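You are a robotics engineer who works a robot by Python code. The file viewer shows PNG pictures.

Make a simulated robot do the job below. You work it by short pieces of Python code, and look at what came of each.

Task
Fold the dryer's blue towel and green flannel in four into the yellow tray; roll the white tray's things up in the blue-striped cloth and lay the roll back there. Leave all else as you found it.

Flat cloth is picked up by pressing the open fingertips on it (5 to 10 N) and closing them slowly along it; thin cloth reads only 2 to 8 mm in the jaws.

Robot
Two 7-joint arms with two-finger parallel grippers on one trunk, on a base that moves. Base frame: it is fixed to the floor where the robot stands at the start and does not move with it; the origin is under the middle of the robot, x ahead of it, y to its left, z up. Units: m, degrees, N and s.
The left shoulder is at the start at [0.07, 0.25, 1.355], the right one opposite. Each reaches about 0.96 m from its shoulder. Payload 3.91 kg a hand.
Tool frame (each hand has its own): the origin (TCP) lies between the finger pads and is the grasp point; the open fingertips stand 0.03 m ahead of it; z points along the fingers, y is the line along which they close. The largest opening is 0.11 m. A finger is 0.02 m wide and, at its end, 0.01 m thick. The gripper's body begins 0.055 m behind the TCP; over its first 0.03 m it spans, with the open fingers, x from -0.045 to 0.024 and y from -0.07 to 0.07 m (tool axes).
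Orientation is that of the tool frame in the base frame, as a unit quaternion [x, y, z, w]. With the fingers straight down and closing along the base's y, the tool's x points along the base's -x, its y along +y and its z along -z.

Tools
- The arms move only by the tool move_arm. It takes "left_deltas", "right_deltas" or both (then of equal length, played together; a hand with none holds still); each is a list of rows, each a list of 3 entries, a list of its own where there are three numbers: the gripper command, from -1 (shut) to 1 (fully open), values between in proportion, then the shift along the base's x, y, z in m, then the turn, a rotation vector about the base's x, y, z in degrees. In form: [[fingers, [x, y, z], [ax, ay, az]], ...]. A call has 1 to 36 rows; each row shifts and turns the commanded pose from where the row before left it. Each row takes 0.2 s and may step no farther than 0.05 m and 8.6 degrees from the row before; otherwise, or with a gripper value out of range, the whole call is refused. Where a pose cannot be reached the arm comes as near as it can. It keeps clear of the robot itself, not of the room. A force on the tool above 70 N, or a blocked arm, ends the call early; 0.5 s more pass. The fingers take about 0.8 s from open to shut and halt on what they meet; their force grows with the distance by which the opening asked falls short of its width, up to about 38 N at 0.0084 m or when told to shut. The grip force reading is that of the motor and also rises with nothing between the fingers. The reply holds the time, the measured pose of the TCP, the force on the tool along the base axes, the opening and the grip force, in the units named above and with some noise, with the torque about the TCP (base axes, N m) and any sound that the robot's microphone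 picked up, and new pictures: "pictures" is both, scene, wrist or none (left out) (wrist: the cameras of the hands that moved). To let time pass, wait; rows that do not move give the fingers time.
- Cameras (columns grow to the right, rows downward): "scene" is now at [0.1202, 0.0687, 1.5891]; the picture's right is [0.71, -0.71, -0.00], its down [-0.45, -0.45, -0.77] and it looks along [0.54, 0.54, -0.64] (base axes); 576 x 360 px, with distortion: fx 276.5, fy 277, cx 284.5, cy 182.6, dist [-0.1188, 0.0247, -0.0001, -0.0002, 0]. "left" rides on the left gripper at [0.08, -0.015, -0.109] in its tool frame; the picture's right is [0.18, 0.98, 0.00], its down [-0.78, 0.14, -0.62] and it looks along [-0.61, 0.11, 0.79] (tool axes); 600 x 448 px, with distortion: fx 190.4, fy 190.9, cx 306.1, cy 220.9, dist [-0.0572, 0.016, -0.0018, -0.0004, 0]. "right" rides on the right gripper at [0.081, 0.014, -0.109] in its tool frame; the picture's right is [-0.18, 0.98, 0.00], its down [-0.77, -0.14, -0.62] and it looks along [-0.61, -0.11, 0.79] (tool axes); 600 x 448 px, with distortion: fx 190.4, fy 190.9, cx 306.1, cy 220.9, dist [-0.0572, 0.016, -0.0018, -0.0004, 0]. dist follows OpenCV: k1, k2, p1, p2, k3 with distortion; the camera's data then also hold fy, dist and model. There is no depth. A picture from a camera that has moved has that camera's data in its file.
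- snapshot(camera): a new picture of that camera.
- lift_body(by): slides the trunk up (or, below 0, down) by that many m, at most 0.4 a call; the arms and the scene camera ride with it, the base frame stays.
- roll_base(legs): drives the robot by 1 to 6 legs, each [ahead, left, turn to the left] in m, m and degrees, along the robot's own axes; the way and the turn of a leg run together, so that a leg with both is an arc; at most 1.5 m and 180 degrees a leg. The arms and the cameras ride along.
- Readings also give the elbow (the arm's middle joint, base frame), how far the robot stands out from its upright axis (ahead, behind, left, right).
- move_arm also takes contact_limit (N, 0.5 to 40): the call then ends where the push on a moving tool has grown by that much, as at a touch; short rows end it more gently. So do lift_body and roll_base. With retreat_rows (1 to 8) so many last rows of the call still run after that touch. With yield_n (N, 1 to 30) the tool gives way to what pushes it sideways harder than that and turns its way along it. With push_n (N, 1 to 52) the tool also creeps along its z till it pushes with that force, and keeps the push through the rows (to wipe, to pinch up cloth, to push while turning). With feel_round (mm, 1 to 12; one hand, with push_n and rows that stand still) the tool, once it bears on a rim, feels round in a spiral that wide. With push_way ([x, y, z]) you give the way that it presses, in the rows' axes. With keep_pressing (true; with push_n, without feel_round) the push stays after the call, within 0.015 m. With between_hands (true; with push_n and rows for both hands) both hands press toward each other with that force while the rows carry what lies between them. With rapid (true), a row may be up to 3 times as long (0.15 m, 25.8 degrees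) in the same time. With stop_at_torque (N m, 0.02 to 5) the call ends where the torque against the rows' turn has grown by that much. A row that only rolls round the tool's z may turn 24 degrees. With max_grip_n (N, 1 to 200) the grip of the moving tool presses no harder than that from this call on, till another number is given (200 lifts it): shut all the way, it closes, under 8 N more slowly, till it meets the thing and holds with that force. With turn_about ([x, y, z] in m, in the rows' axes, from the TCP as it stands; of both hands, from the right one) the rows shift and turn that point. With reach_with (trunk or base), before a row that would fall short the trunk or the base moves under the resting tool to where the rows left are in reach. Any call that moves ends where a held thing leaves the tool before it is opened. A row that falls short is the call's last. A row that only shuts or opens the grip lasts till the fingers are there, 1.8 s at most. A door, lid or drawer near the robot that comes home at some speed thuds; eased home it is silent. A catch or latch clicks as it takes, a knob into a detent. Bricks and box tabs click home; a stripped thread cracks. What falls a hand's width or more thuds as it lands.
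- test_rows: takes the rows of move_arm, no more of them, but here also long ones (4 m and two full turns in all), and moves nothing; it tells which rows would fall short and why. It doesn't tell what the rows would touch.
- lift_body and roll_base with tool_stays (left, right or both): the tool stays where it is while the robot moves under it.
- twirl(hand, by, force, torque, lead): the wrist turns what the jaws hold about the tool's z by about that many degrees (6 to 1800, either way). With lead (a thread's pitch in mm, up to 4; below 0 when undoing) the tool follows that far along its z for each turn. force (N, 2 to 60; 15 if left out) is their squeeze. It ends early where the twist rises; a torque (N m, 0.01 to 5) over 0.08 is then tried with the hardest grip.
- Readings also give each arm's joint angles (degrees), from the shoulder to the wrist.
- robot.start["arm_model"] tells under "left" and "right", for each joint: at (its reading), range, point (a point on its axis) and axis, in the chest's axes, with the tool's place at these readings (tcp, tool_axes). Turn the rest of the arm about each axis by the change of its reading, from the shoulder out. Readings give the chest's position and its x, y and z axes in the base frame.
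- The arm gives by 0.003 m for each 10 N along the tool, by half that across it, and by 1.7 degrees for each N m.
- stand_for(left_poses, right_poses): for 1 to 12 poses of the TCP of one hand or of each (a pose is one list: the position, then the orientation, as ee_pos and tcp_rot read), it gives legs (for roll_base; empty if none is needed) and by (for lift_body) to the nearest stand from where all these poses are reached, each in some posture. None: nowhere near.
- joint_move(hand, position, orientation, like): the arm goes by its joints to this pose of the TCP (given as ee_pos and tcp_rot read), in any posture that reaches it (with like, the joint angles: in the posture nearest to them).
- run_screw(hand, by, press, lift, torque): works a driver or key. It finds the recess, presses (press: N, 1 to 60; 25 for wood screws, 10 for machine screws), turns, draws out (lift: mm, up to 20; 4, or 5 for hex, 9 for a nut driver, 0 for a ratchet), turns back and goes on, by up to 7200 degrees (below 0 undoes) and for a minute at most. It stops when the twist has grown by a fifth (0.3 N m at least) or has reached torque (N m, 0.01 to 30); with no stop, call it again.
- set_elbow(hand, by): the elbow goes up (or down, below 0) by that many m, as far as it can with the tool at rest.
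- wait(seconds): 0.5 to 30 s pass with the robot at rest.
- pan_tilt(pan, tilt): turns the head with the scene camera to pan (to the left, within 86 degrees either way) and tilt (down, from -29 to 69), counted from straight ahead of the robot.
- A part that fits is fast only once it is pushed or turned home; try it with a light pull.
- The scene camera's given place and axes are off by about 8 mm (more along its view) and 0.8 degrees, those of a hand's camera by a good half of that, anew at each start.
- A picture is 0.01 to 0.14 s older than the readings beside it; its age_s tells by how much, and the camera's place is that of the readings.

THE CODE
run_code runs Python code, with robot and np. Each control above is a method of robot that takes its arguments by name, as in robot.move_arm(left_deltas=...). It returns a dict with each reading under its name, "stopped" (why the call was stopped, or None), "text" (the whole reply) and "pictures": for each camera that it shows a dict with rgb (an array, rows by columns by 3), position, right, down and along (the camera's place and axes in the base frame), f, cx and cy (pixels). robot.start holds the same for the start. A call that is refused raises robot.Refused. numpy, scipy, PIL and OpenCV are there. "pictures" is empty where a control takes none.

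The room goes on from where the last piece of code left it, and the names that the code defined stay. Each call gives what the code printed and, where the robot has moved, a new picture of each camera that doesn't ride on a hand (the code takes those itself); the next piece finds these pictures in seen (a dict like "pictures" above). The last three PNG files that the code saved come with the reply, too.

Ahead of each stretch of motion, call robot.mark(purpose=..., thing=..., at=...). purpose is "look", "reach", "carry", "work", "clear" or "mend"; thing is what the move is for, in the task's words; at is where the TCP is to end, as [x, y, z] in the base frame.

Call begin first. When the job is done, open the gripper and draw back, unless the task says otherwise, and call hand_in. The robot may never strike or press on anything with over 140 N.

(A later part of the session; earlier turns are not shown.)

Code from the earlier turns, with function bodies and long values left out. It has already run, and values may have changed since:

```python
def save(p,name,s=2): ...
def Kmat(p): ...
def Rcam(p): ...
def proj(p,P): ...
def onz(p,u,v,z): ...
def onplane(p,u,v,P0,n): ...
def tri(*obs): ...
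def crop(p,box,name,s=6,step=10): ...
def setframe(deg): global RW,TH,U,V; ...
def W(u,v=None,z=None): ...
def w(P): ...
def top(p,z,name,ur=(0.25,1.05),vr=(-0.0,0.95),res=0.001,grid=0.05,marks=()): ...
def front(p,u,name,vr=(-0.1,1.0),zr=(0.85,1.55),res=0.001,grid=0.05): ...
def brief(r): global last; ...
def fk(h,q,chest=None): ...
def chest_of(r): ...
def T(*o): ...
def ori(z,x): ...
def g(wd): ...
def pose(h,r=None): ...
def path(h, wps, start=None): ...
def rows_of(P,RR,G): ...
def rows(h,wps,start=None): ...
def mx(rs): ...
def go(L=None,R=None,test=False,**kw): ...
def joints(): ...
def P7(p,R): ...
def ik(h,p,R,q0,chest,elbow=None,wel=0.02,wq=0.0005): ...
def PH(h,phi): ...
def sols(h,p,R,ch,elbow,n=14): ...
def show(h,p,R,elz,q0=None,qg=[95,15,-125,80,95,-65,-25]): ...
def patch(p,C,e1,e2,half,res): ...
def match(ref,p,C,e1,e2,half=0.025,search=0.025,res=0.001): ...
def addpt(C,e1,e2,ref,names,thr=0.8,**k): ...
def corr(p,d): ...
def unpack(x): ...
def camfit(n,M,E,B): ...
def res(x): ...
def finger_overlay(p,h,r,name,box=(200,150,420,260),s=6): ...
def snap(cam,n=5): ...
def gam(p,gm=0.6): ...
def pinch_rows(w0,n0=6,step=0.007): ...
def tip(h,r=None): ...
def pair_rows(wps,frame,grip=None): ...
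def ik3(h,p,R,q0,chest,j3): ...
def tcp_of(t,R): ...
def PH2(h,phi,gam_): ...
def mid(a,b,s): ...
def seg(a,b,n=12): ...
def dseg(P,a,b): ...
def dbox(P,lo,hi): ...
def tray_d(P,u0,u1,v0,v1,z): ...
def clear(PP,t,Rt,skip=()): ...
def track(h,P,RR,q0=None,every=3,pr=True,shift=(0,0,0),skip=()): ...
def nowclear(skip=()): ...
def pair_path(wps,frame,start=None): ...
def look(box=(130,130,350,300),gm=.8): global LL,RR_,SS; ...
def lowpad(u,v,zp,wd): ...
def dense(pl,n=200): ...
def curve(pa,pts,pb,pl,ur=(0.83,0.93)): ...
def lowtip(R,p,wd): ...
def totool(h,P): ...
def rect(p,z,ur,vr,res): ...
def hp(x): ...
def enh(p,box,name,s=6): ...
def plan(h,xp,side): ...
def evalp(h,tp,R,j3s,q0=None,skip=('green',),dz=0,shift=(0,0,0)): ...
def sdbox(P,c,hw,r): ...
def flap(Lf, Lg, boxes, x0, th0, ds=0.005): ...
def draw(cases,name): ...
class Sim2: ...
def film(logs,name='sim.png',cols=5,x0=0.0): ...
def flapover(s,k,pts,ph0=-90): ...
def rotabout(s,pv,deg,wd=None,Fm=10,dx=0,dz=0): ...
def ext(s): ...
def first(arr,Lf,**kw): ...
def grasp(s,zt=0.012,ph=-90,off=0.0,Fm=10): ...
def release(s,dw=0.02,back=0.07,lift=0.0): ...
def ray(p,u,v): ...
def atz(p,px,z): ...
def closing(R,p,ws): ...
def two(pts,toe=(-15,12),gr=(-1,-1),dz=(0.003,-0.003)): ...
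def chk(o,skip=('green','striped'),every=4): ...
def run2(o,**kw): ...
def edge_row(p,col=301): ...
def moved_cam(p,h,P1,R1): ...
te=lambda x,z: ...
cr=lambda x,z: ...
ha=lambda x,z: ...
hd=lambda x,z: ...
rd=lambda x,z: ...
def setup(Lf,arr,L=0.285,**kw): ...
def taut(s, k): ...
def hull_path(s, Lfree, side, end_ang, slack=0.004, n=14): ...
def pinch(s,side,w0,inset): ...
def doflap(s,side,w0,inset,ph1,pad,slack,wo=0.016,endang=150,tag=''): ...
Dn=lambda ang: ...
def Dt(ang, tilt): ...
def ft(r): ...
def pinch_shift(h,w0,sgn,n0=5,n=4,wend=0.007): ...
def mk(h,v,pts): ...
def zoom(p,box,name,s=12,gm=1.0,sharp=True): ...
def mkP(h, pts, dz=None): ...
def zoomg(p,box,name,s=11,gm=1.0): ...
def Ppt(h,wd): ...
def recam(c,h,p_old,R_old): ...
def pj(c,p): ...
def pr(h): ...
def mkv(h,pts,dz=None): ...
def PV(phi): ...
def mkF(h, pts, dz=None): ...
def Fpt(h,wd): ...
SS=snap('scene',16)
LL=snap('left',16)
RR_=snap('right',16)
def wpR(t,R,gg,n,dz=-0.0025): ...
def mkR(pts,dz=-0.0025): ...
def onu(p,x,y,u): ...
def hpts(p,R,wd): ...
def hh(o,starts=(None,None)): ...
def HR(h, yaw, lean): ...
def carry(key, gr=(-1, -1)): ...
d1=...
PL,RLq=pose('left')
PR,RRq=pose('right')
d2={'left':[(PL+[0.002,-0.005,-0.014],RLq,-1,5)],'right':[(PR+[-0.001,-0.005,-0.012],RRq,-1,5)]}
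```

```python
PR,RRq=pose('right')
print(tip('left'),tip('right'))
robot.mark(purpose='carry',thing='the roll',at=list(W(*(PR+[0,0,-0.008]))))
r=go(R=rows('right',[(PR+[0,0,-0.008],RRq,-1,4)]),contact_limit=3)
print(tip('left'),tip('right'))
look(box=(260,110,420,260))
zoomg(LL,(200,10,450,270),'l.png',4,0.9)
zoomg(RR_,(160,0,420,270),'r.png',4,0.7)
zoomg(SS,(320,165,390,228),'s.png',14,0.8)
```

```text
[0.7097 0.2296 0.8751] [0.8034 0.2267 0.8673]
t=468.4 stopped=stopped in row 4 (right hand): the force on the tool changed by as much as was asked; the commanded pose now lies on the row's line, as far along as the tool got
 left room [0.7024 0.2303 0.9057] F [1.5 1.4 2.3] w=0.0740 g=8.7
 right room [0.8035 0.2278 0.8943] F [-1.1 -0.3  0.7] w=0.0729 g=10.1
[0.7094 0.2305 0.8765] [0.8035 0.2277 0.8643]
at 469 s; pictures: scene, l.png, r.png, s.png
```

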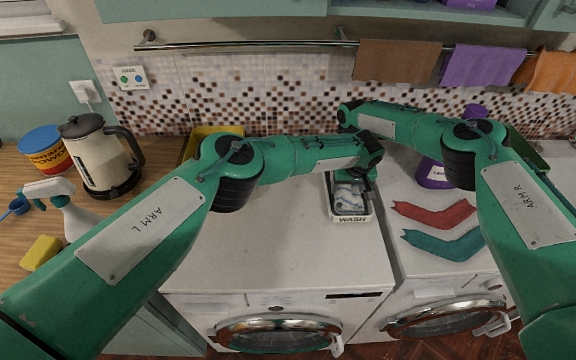

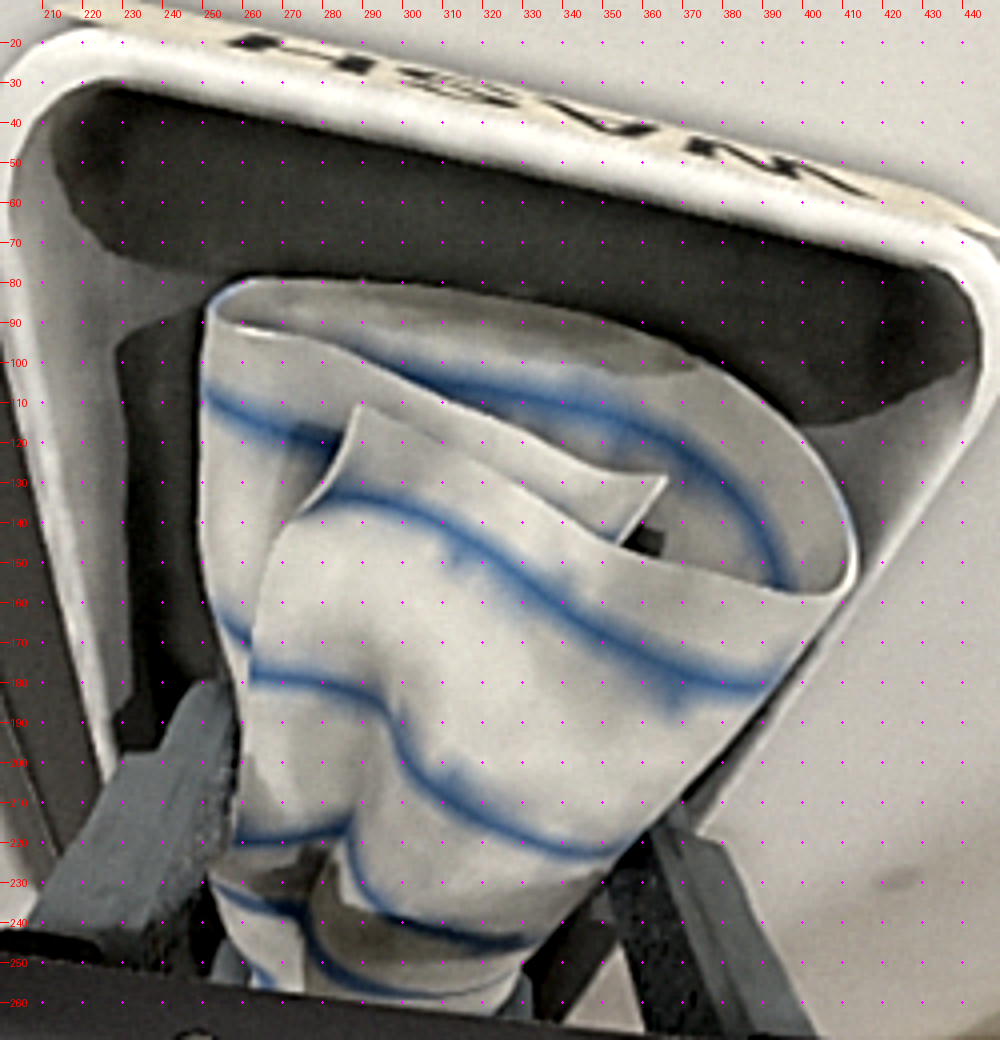

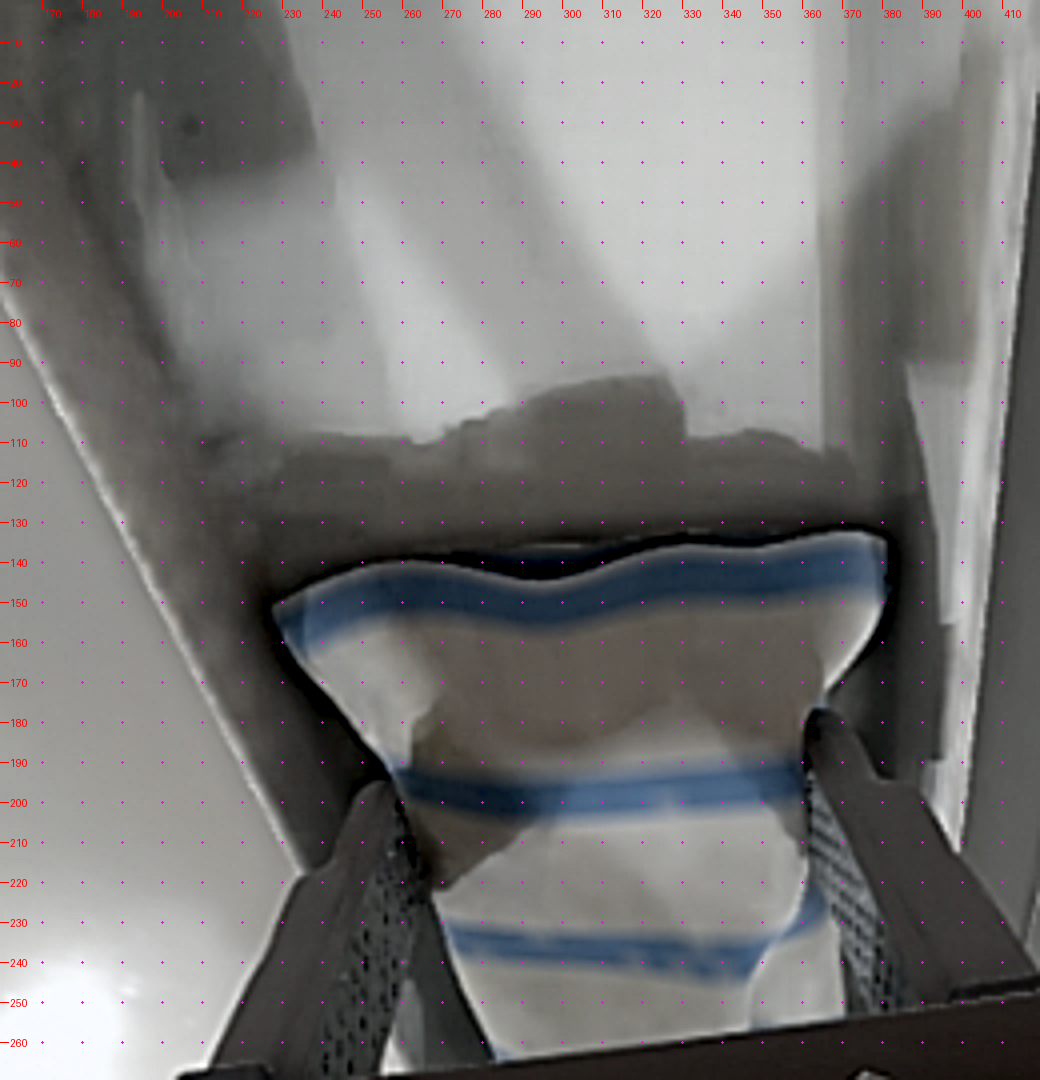

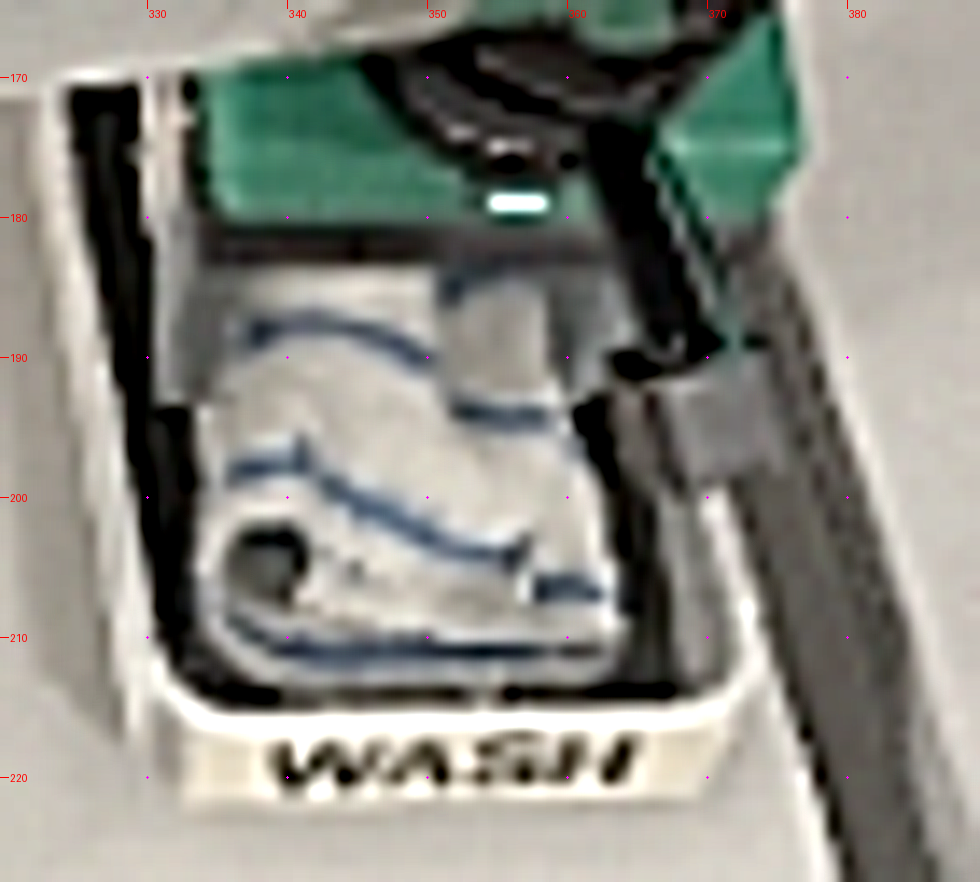

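```python
robot.mark(purpose='clear',thing='the roll',at=list(W(0.70,0.229,1.0)))
dv=list(W(0,-0.0007,0)); dvr=list(W(0,-0.0009,0))
L=[[g(0.078),[0,0,0],[0,0,0]],[g(0.083),dv,[0,0,0]],[g(0.089),dv,[0,0,0]],[g(0.095),dv,[0,0,0]]]
R=[[g(0.077),[0,0,0],[0,0,0]],[g(0.082),dvr,[0,0,0]],[g(0.088),dvr,[0,0,0]],[g(0.094),dvr,[0,0,0]]]
r=go(L,R)
print(tip('left'),tip('right'))
look(box=(260,110,420,260))
zoomg(LL,(200,10,450,270),'l.png',4,0.9)
zoomg(RR_,(160,0,420,270),'r.png',4,0.7)
zoomg(SS,(320,165,390,228),'s.png',14,0.8)
```

```text
t=471.0 stopped=None
 left room [0.7023 0.2297 0.9051] F [0.4 0.1 0.3] w=0.0945 g=0.0
 right room [0.8032 0.2263 0.8943] F [-0.2  0.4 -0.5] w=0.0940 g=0.0
[0.7093 0.2299 0.8759] [0.8031 0.2263 0.8643]
at 471 s; pictures: scene, l.png, r.png, s.png
```

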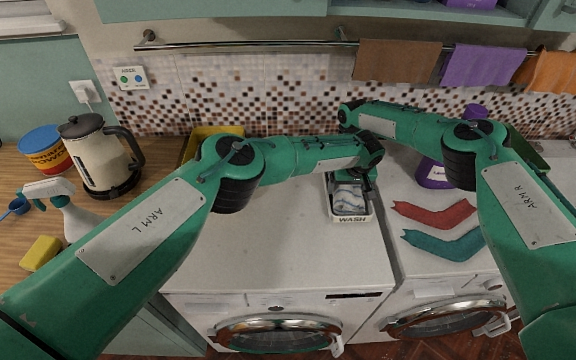

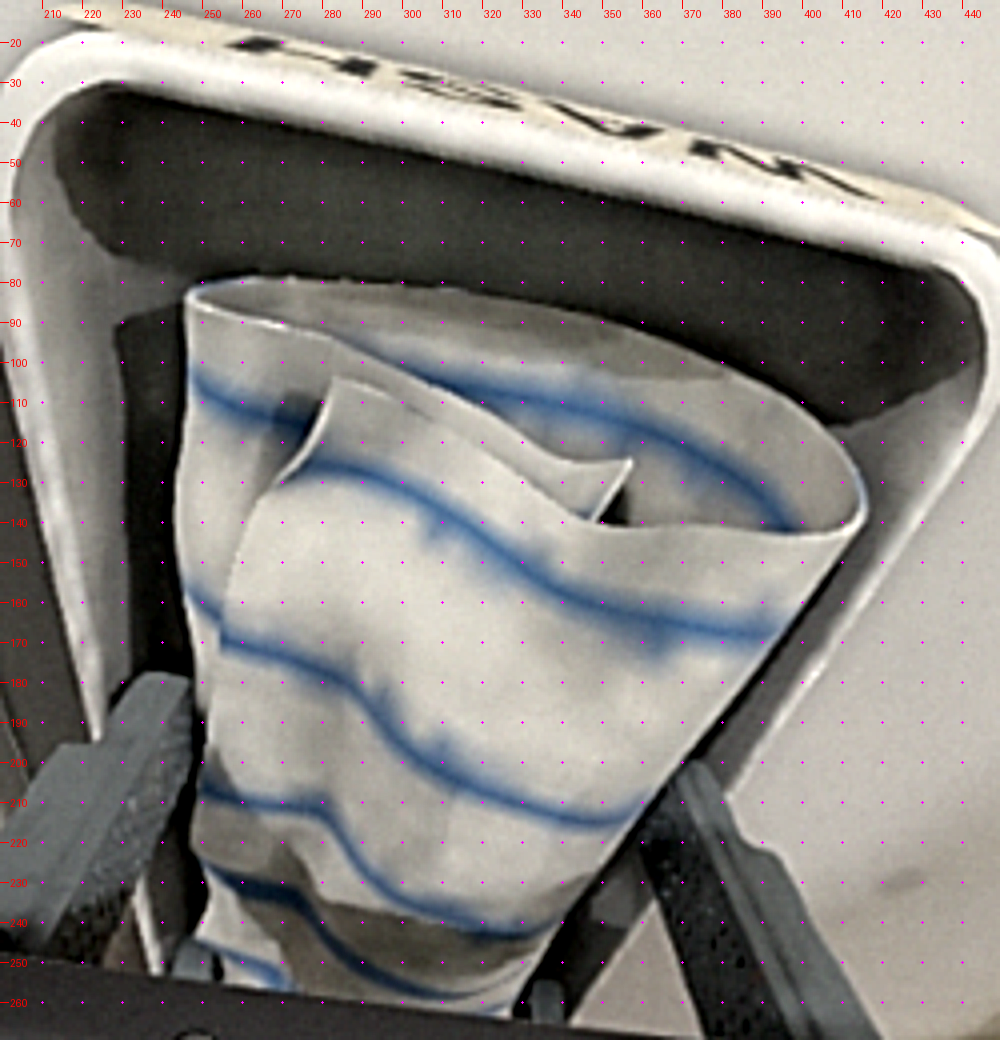

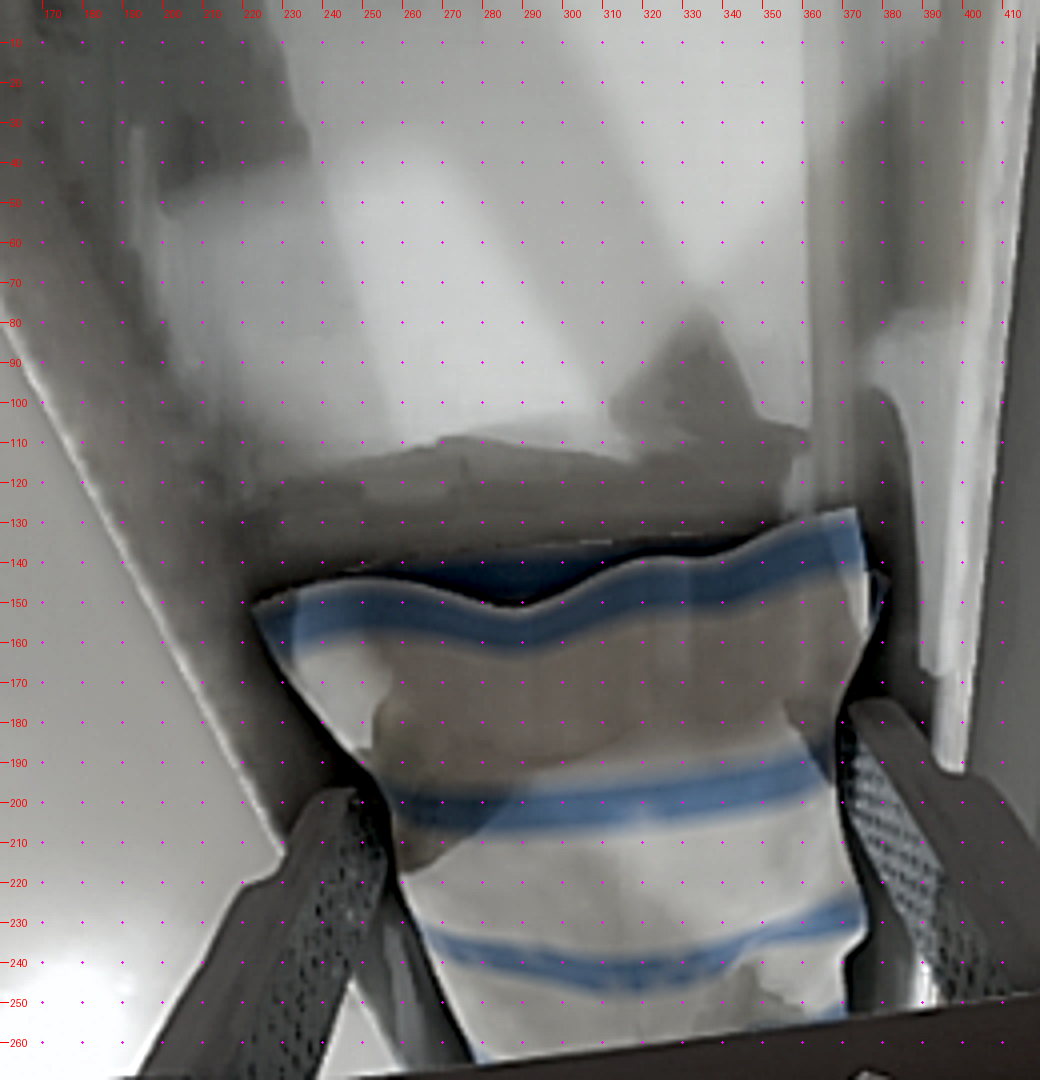

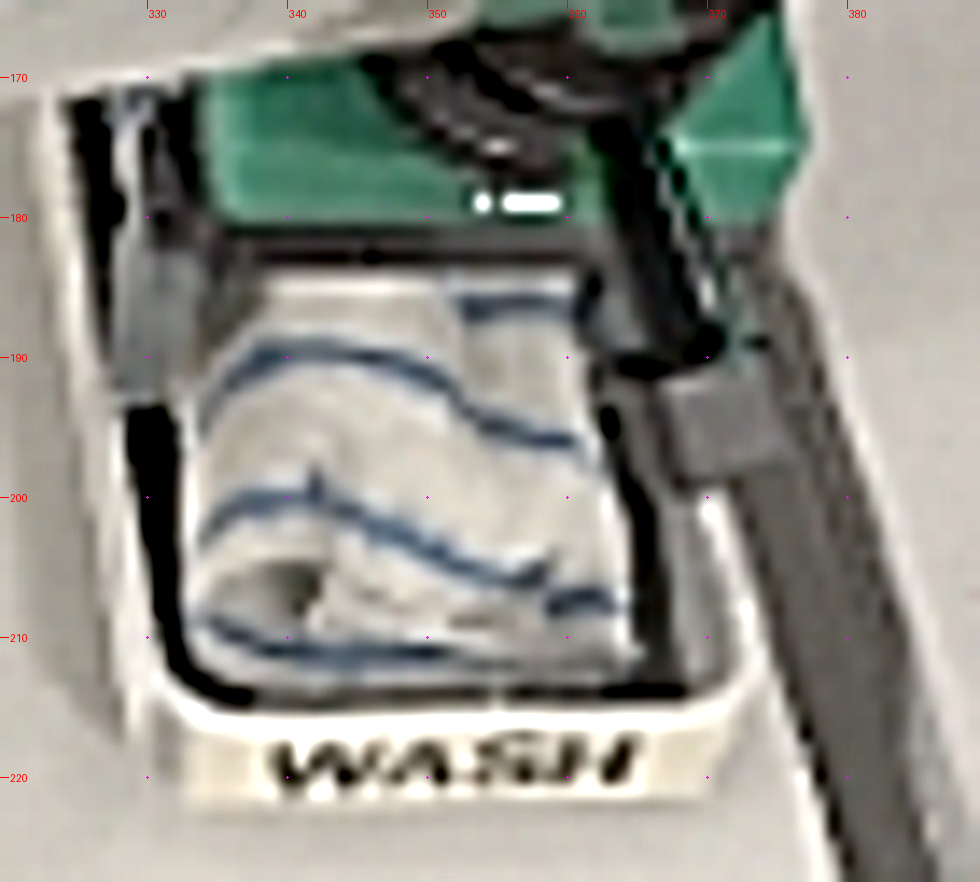

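```python
PL,RLq=pose('left'); PR,RRq=pose('right')
u1={'left':[(PL+[0,-0.001,0.010],RLq,g(0.099),2),(PL+[-0.004,-0.001,0.028],RLq,1.0,2),(PL+[-0.02,0.0,0.068],RLq,1.0,3)],
    'right':[(PR+[0,-0.001,0.008],RRq,g(0.098),2),(PR+[0,-0.001,0.024],RRq,g(0.099),2),(PR+[-0.012,-0.001,0.068],RRq,1.0,3)]}
robot.mark(purpose='clear',thing='the roll',at=list(W(*u1['left'][-1][0])))
r=run2(u1,max_grip_n=200)
print(tip('left'),tip('right'))
look(box=(260,110,420,260))
zoomg(LL,(220,50,420,270),'l.png',5,0.9)
zoomg(RR_,(200,60,420,270),'r.png',5,0.7)
zoomg(SS,(320,165,390,228),'s.png',14,0.8)
```

```text
t=473.2 stopped=None
 left room [0.6838 0.2299 0.9725] F [ 8.  -3.  -1.1] w=0.1031 g=0.0
 right room [0.7876 0.2261 0.9609] F [-8.   3.4 -2.7] w=0.1023 g=0.0
[0.6909 0.2298 0.9434] [0.7876 0.226  0.9309]
at 474 s; pictures: scene, l.png, r.png, s.png
```

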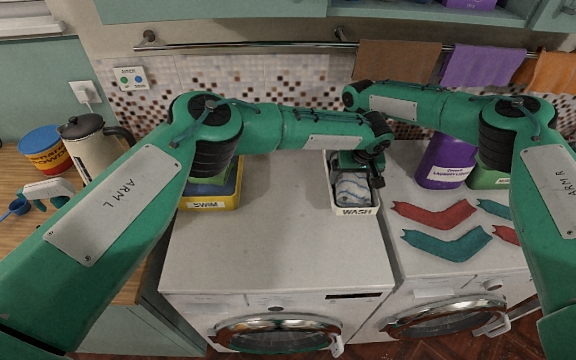

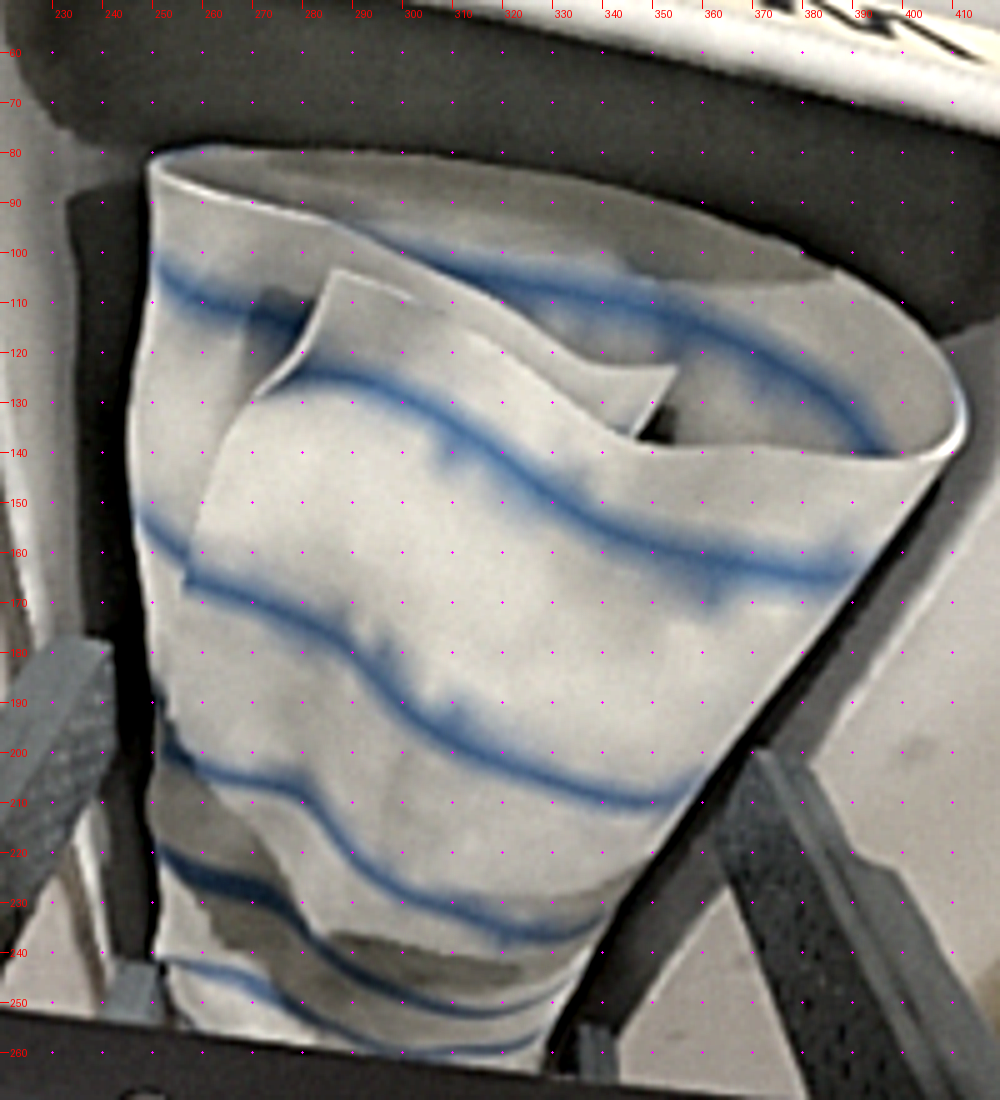

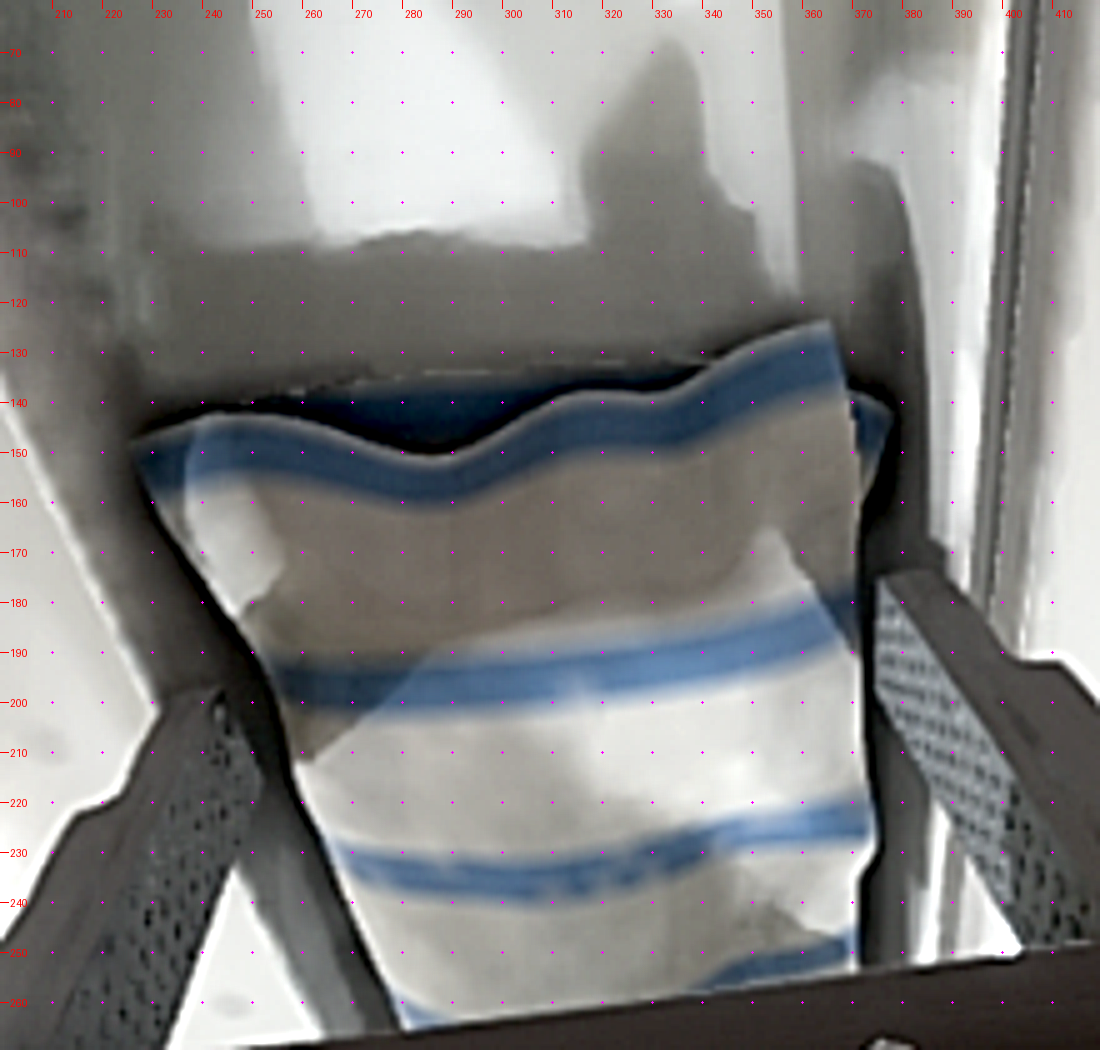

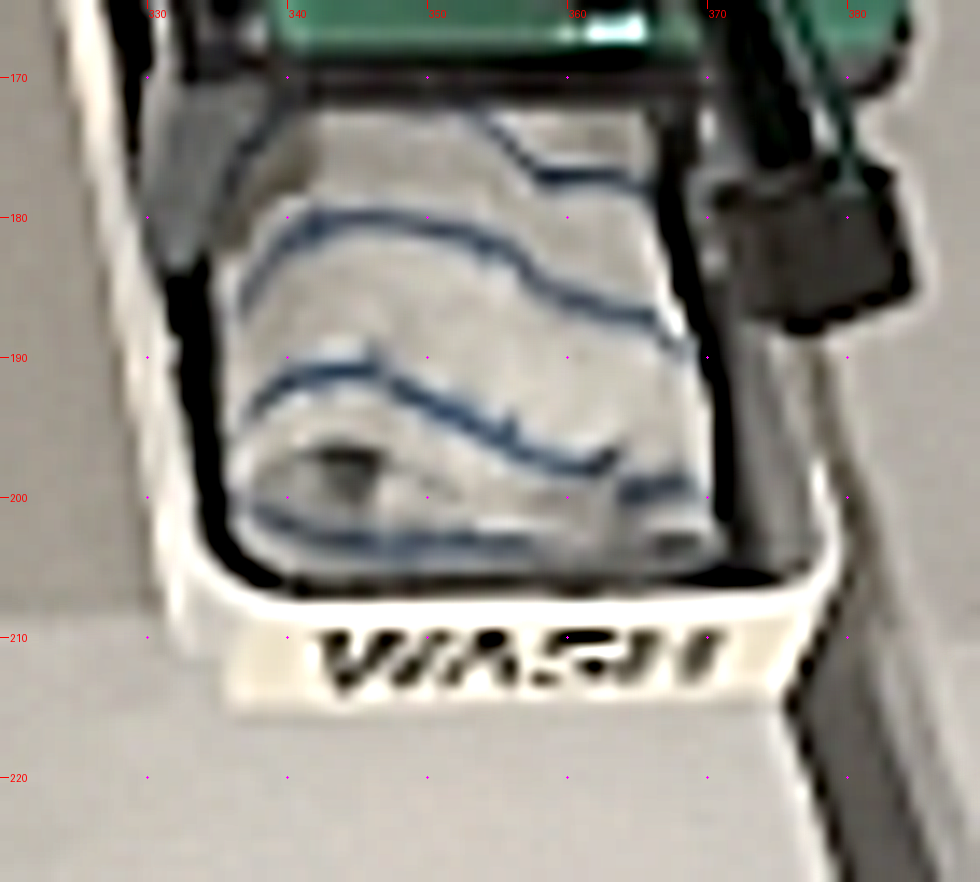

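```python
PL1,RLq=pose('left'); PR1,RRq=pose('right')
robot.mark(purpose='mend',thing='white tray (set it back down)',at=list(W(*PL)))
m1={'left':[(PL1+[0.010,0,-0.020],RLq,1.0,3),(PL1+[0.018,0,-0.048],RLq,1.0,4)],
    'right':[(PR1+[0.0085,0,-0.020],RRq,1.0,3),(PR1+[0.0155,0,-0.048],RRq,1.0,4)]}
r=run2(m1)
PL2,RLq=pose('left'); PR2,RRq=pose('right')
m2={'left':[(PL2+[0,0,-0.019],RLq,1.0,7)],'right':[(PR2+[0,0,-0.019],RRq,1.0,7)]}
r=run2(m2,contact_limit=5)
print(tip('left'),tip('right'))
look(box=(260,110,420,260))
```

```text
t=475.6 stopped=None
 left room [0.7005 0.2319 0.9235] F [1.5 3.2 0.1] w=0.1096 g=0.0
 right room [0.8061 0.2241 0.9129] F [-1.2 -2.7 -3.5] w=0.1023 g=0.1
t=477.4 stopped=stopped in row 6 (left hand): the force on the tool changed by as much as was asked; the commanded pose now lies on the row's line, as far along as the tool got
 left room [0.7008 0.2314 0.9137] F [1.3 1.1 0.4] w=0.1099 g=0.0
 right room [0.8068 0.2237 0.9026] F [ 0.4 -2.2 -0.6] w=0.1023 g=0.1
[0.7079 0.2317 0.8845] [0.8068 0.2237 0.8726]
at 478 s; pictures: scene, l.png, r.png, s.png
```

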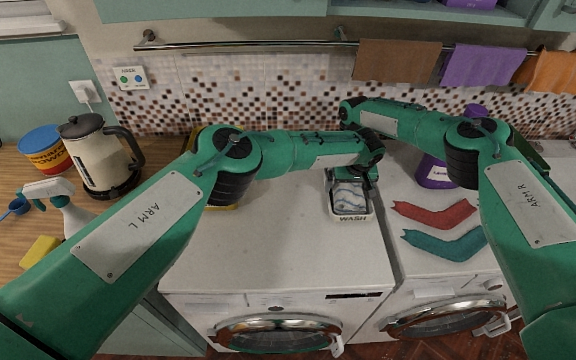

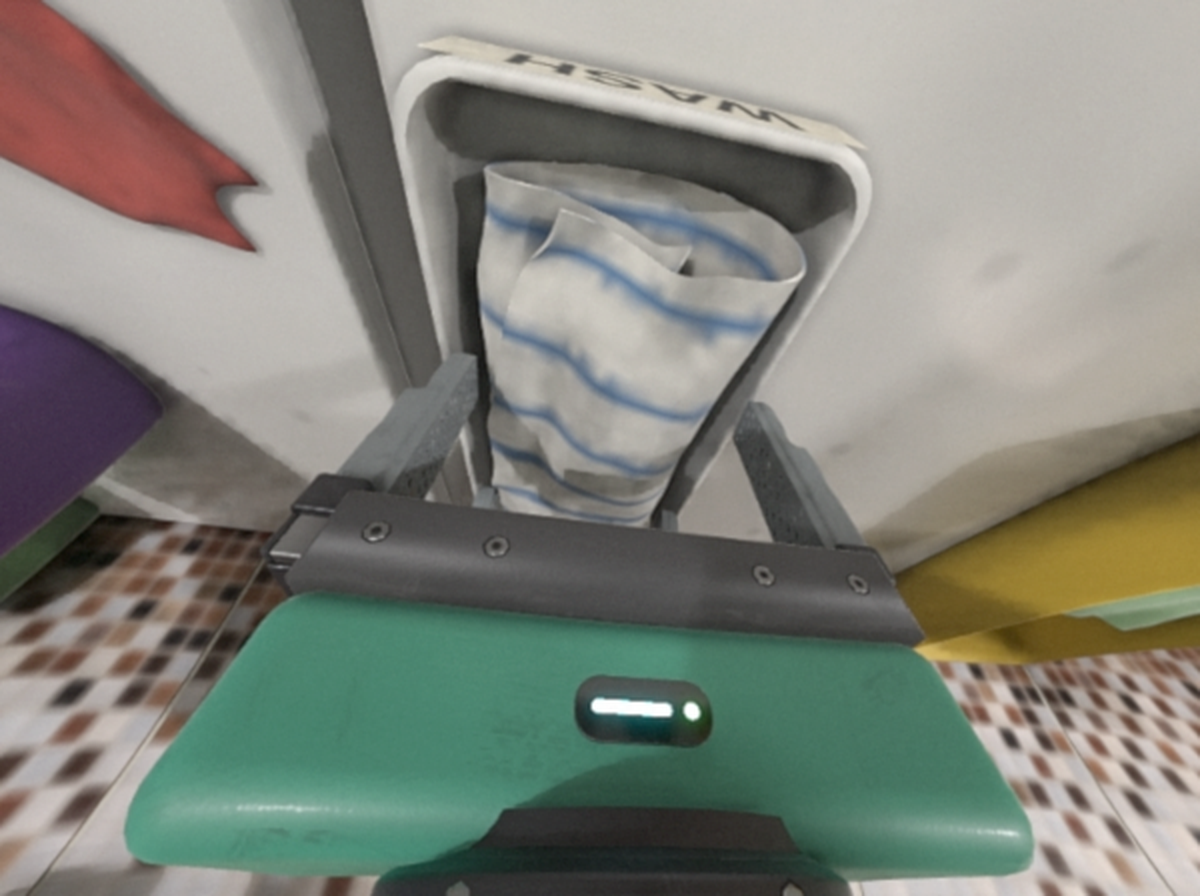

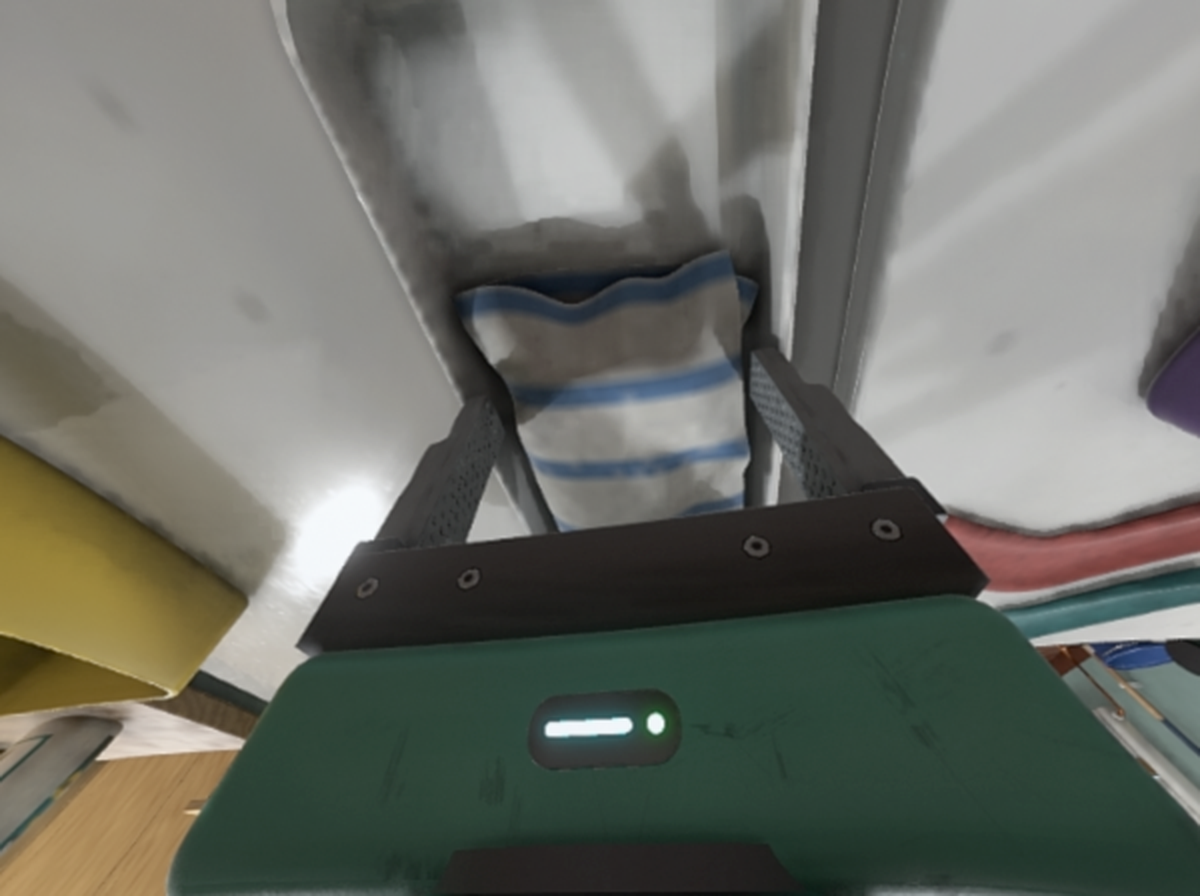

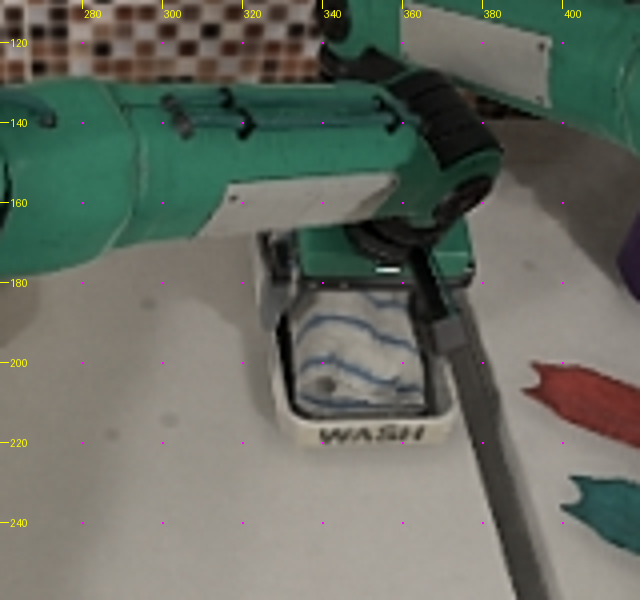

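```python
robot.mark(purpose='mend',thing='white tray (let go of it)',at=list(W(*pose('right')[0])))
L=[[1.0,[0,0,0.004],[0,0,0]],[1.0,list(W(-0.002,0,0.008)),[0,0,0]],[1.0,list(W(-0.005,0,0.012)),[0,0,0]]]
R=[[g(0.095),[0,0,0],[0,0,0]],[g(0.094),[0,0,0],[0,0,0]],[g(0.094),[0,0,0],[0,0,0]]]
r=go(L,R)
print(tip('left'),tip('right'))
look(box=(260,110,420,260))
zoomg(RR_,(160,0,420,270),'r.png',4,0.7)
```

```text
t=478.7 stopped=None
 left room [0.6995 0.2299 0.9162] F [0.5 0.2 0. ] w=0.1099 g=0.1
 right room [0.8063 0.2244 0.9029] F [ 0.2 -0.2 -0.1] w=0.0945 g=0.1
[0.7066 0.2301 0.887 ] [0.8063 0.2244 0.8729]
at 479 s; pictures: scene, l.png, s.png, r.png
```

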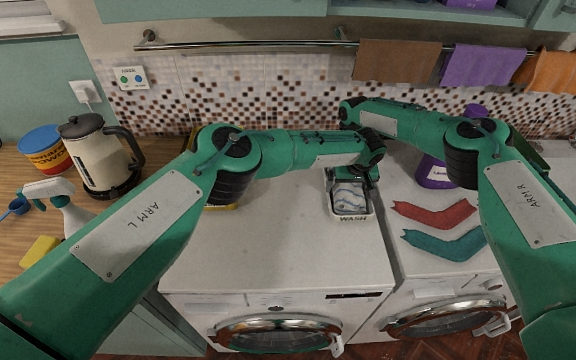

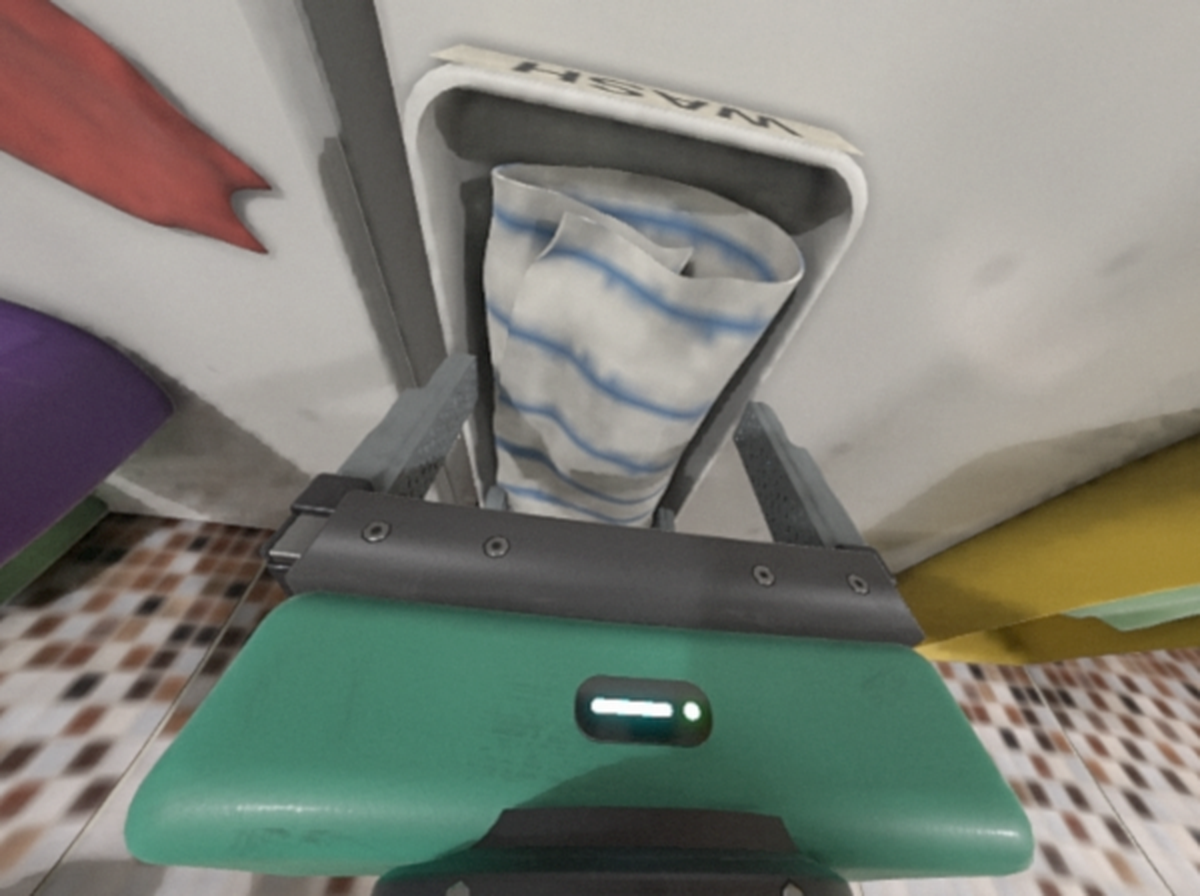

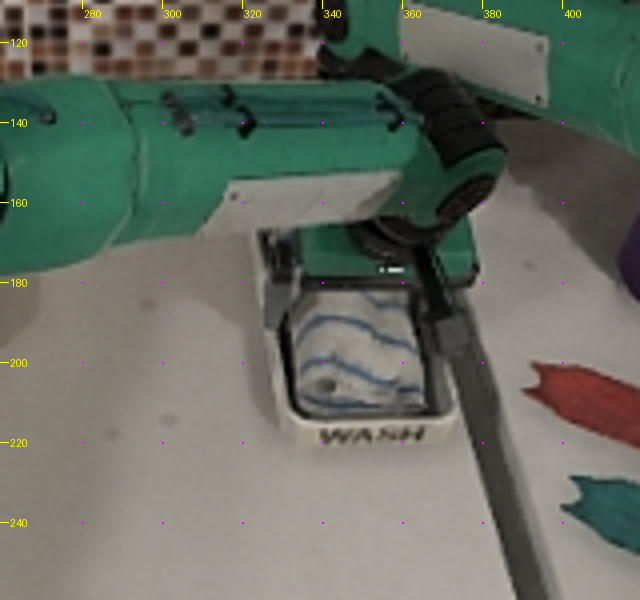

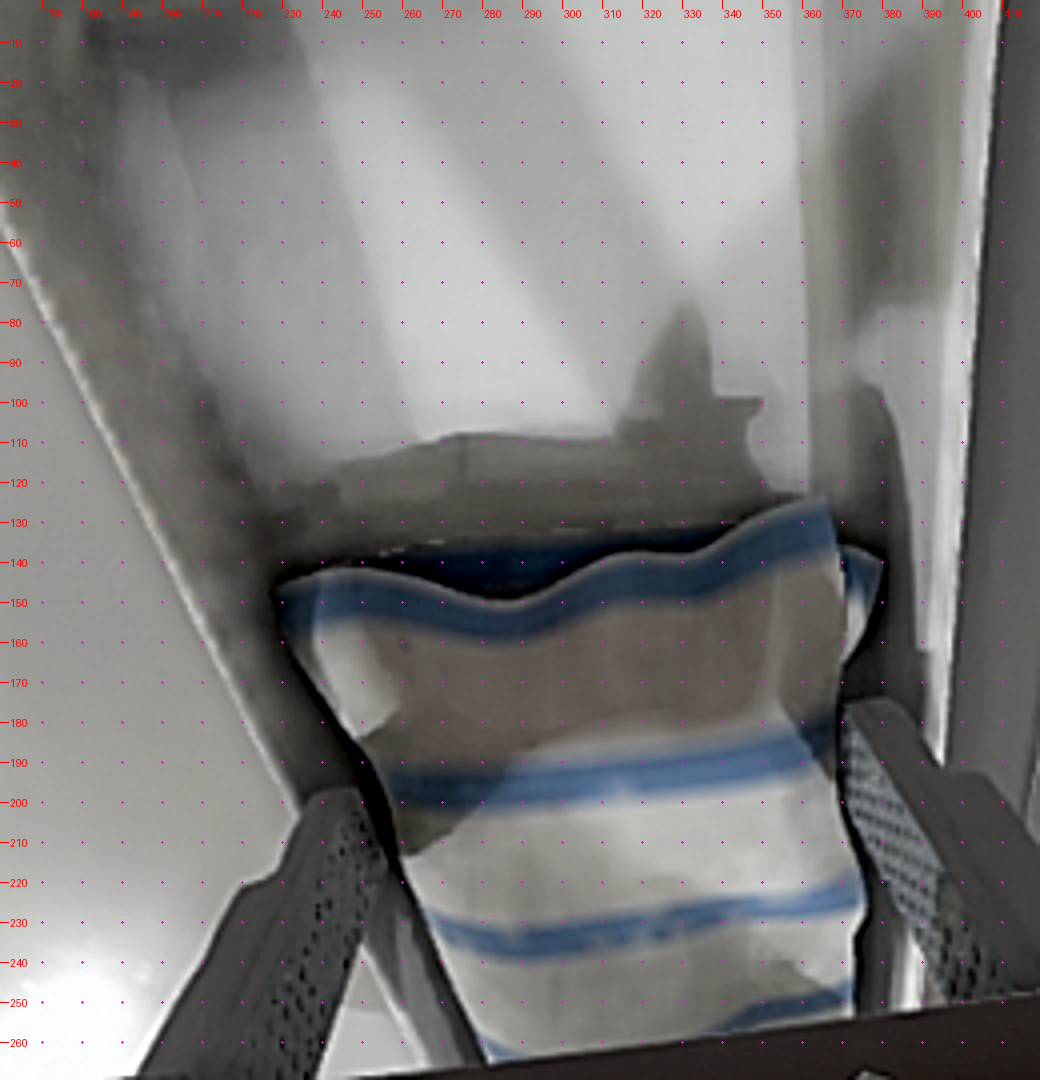

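```python
print(r['text']); print(L)
```

```text
t: 478.7
left_ee_pos: [0.5787, 0.4553, 0.9162]
left_tcp_rot: [-0.176, 0.977, 0.024, 0.116]
left_wrist_force: [0.4, 0.4, 0.0]
left_wrist_torque: [-0.06, 0.06, 0.0]
left_grip_width: 0.1099
left_grasp_force: 0.1
left_joint angles: [82.0, -20.7, -116.5, 39.0, 90.4, -63.2, 65.3]
left_elbow: [0.25, 0.6439, 1.23]
left hand out of reach, approached as far as the arm can: row 2 (row 2: the arm would meet the other arm; short by 0.008 m and 0.0 degrees)
right_ee_pos: [0.6809, 0.4866, 0.9029]
right_tcp_rot: [0.985, 0.173, 0.001, 0.0]
right_wrist_force: [0.2, -0.1, -0.1]
right_wrist_torque: [-0.01, 0.04, 0.0]
right_grip_width: 0.0945
right_grasp_force: 0.1
right_joint angles: [82.8, 13.0, -115.5, 39.2, 107.0, -67.4, -156.1]
right_elbow: [0.413, 0.2622, 1.233]
left joints allow a turn about the tool's z of: [170.0, -100.0]
right joints allow a turn about the tool's z of: [330.0, -10.0]
trunk travel left (down, up): [-0.726, 0.214]
robot x, y, heading: [-0.1279, 0.4124, 19.5]
stands out: [0.9, 0.29, 0.32, 0.41]
chest position: [-0.1213, 0.414, 1.29]
chest axes: [[0.943, 0.3327, -0.0051], [-0.3327, 0.943, 0.0013], [0.0052, 0.0005, 1.0]]
head pan, tilt: [0.1, 47.9]
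[[1.0, [0, 0, 0.004], [0, 0, 0]], [1.0, [np.float64(-0.001879385241571817), np.float64(-0.0006840402866513374), np.float64(0.008)], [0, 0, 0]], [1.0, [np.float64(-0.004698463103929542), np.float64(-0.0017101007166283437), np.float64(0.012)], [0, 0, 0]]]
at 479 s; pictures: none, as the robot has not moved
```

```python
PL,RLq=pose('left'); PR,RRq=pose('right')
def tp(h,t,yaw,lean,gg,n): R=HR(h,yaw,lean); return (tcp_of(t,R),R,gg,n)
w1={'left':[(PL+[-0.014,0.001,0.022],RLq,1.0,3),(PL+[-0.045,0.008,0.058],RLq,1.0,3)],
    'right':[(PR+[0,0,0.02],RRq,g(0.094),3),(PR+[-0.004,0,0.055],RRq,g(0.094),3)]}
w2={'left':[tp('left',(0.60,0.33,0.99),55,8,1.0,6),tp('left',(0.55,0.42,1.01),20,3,1.0,6)],
    'right':[tp('right',(0.745,0.20,0.97),58,0,1.0,6),tp('right',(0.65,0.14,1.0),20,0,1.0,6)]}
al={h:w1[h]+w2[h] for h in w1}
run2(al,test=True); hh(al)
for h in al: track(h,*path(h,al[h])[:2],skip=('striped',),every=3)
```

```text
[(np.float64(0.023), np.float64(5.98), 18), (np.float64(0.0228), np.float64(6.33), 18)]
every row is in reach
hand-hand [0.031, 0.034, 0.039, 0.045, 0.053, 0.063, 0.071, 0.078, 0.082, 0.087, 0.093, 0.102, 0.112, 0.125, 0.138, 0.154, 0.172, 0.191, 0.21]
left 3 [  85  -18 -116   46   90  -64   69] 0.000 el [0.47 0.53 1.25] [(0.104, 'body', 'white'), (0.115, 'cam', 'white')]
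left 6 [  91  -14 -115   59   90  -65   77] 0.000 el [0.48 0.56 1.29] [(0.132, 'fore', 'cabinet'), (0.14, 'body', 'white')]
left 9 [  95   -5 -113   74   91  -64   64] 0.000 el [0.49 0.62 1.32] [(0.116, 'fore', 'cabinet'), (0.122, 'upper', 'cabinet')]
left 12 [  97    4 -112   87   93  -64   47] 0.000 el [0.49 0.69 1.33] [(0.111, 'fore', 'cabinet'), (0.117, 'upper', 'cabinet')]
left 15 [  99   11 -111   95   94  -65   30] 0.000 el [0.49 0.73 1.35] [(0.115, 'fore', 'cabinet'), (0.121, 'upper', 'cabinet')]
left 18 [ 100   17 -111  102   96  -67   13] 0.000 el [0.48 0.77 1.35] [(0.122, 'fore', 'cabinet'), (0.13, 'upper', 'cabinet')]
  worst (0.088, 'body', 'white')
right 3 [  84   13 -115   40  107  -69 -156] 0.000 el [0.48 0.1  1.24] [(0.056, 'cam', 'wall'), (0.096, 'body', 'white')]
right 6 [  88   16 -115   45  107  -70 -153] 0.000 el [0.48 0.08 1.27] [(0.06, 'cam', 'wall'), (0.073, 'fore', 'rail')]
right 9 [  92   20 -117   55  107  -70 -133] 0.000 el [0.47 0.05 1.29] [(0.073, 'fore', 'rail'), (0.076, 'neck', 'rail')]
right 12 [  97   26 -120   68  106  -68 -112] 0.000 el [0.45 0.01 1.32] [(0.069, 'fore', 'cabinet'), (0.096, 'fore', 'rail')]
right 15 [ 102   33 -123   80  105  -67  -89] 0.000 el [ 0.43 -0.03  1.35] [(0.069, 'fore', 'cabinet'), (0.101, 'cam', 'purple')]
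right 18 [ 107   41 -126   92  103  -65  -67] 0.000 el [ 0.39 -0.08  1.37] [(0.082, 'fore', 'cabinet'), (0.085, 'cam', 'purple')]
  worst (0.056, 'cam', 'wall')
at 479 s; pictures: scene
```

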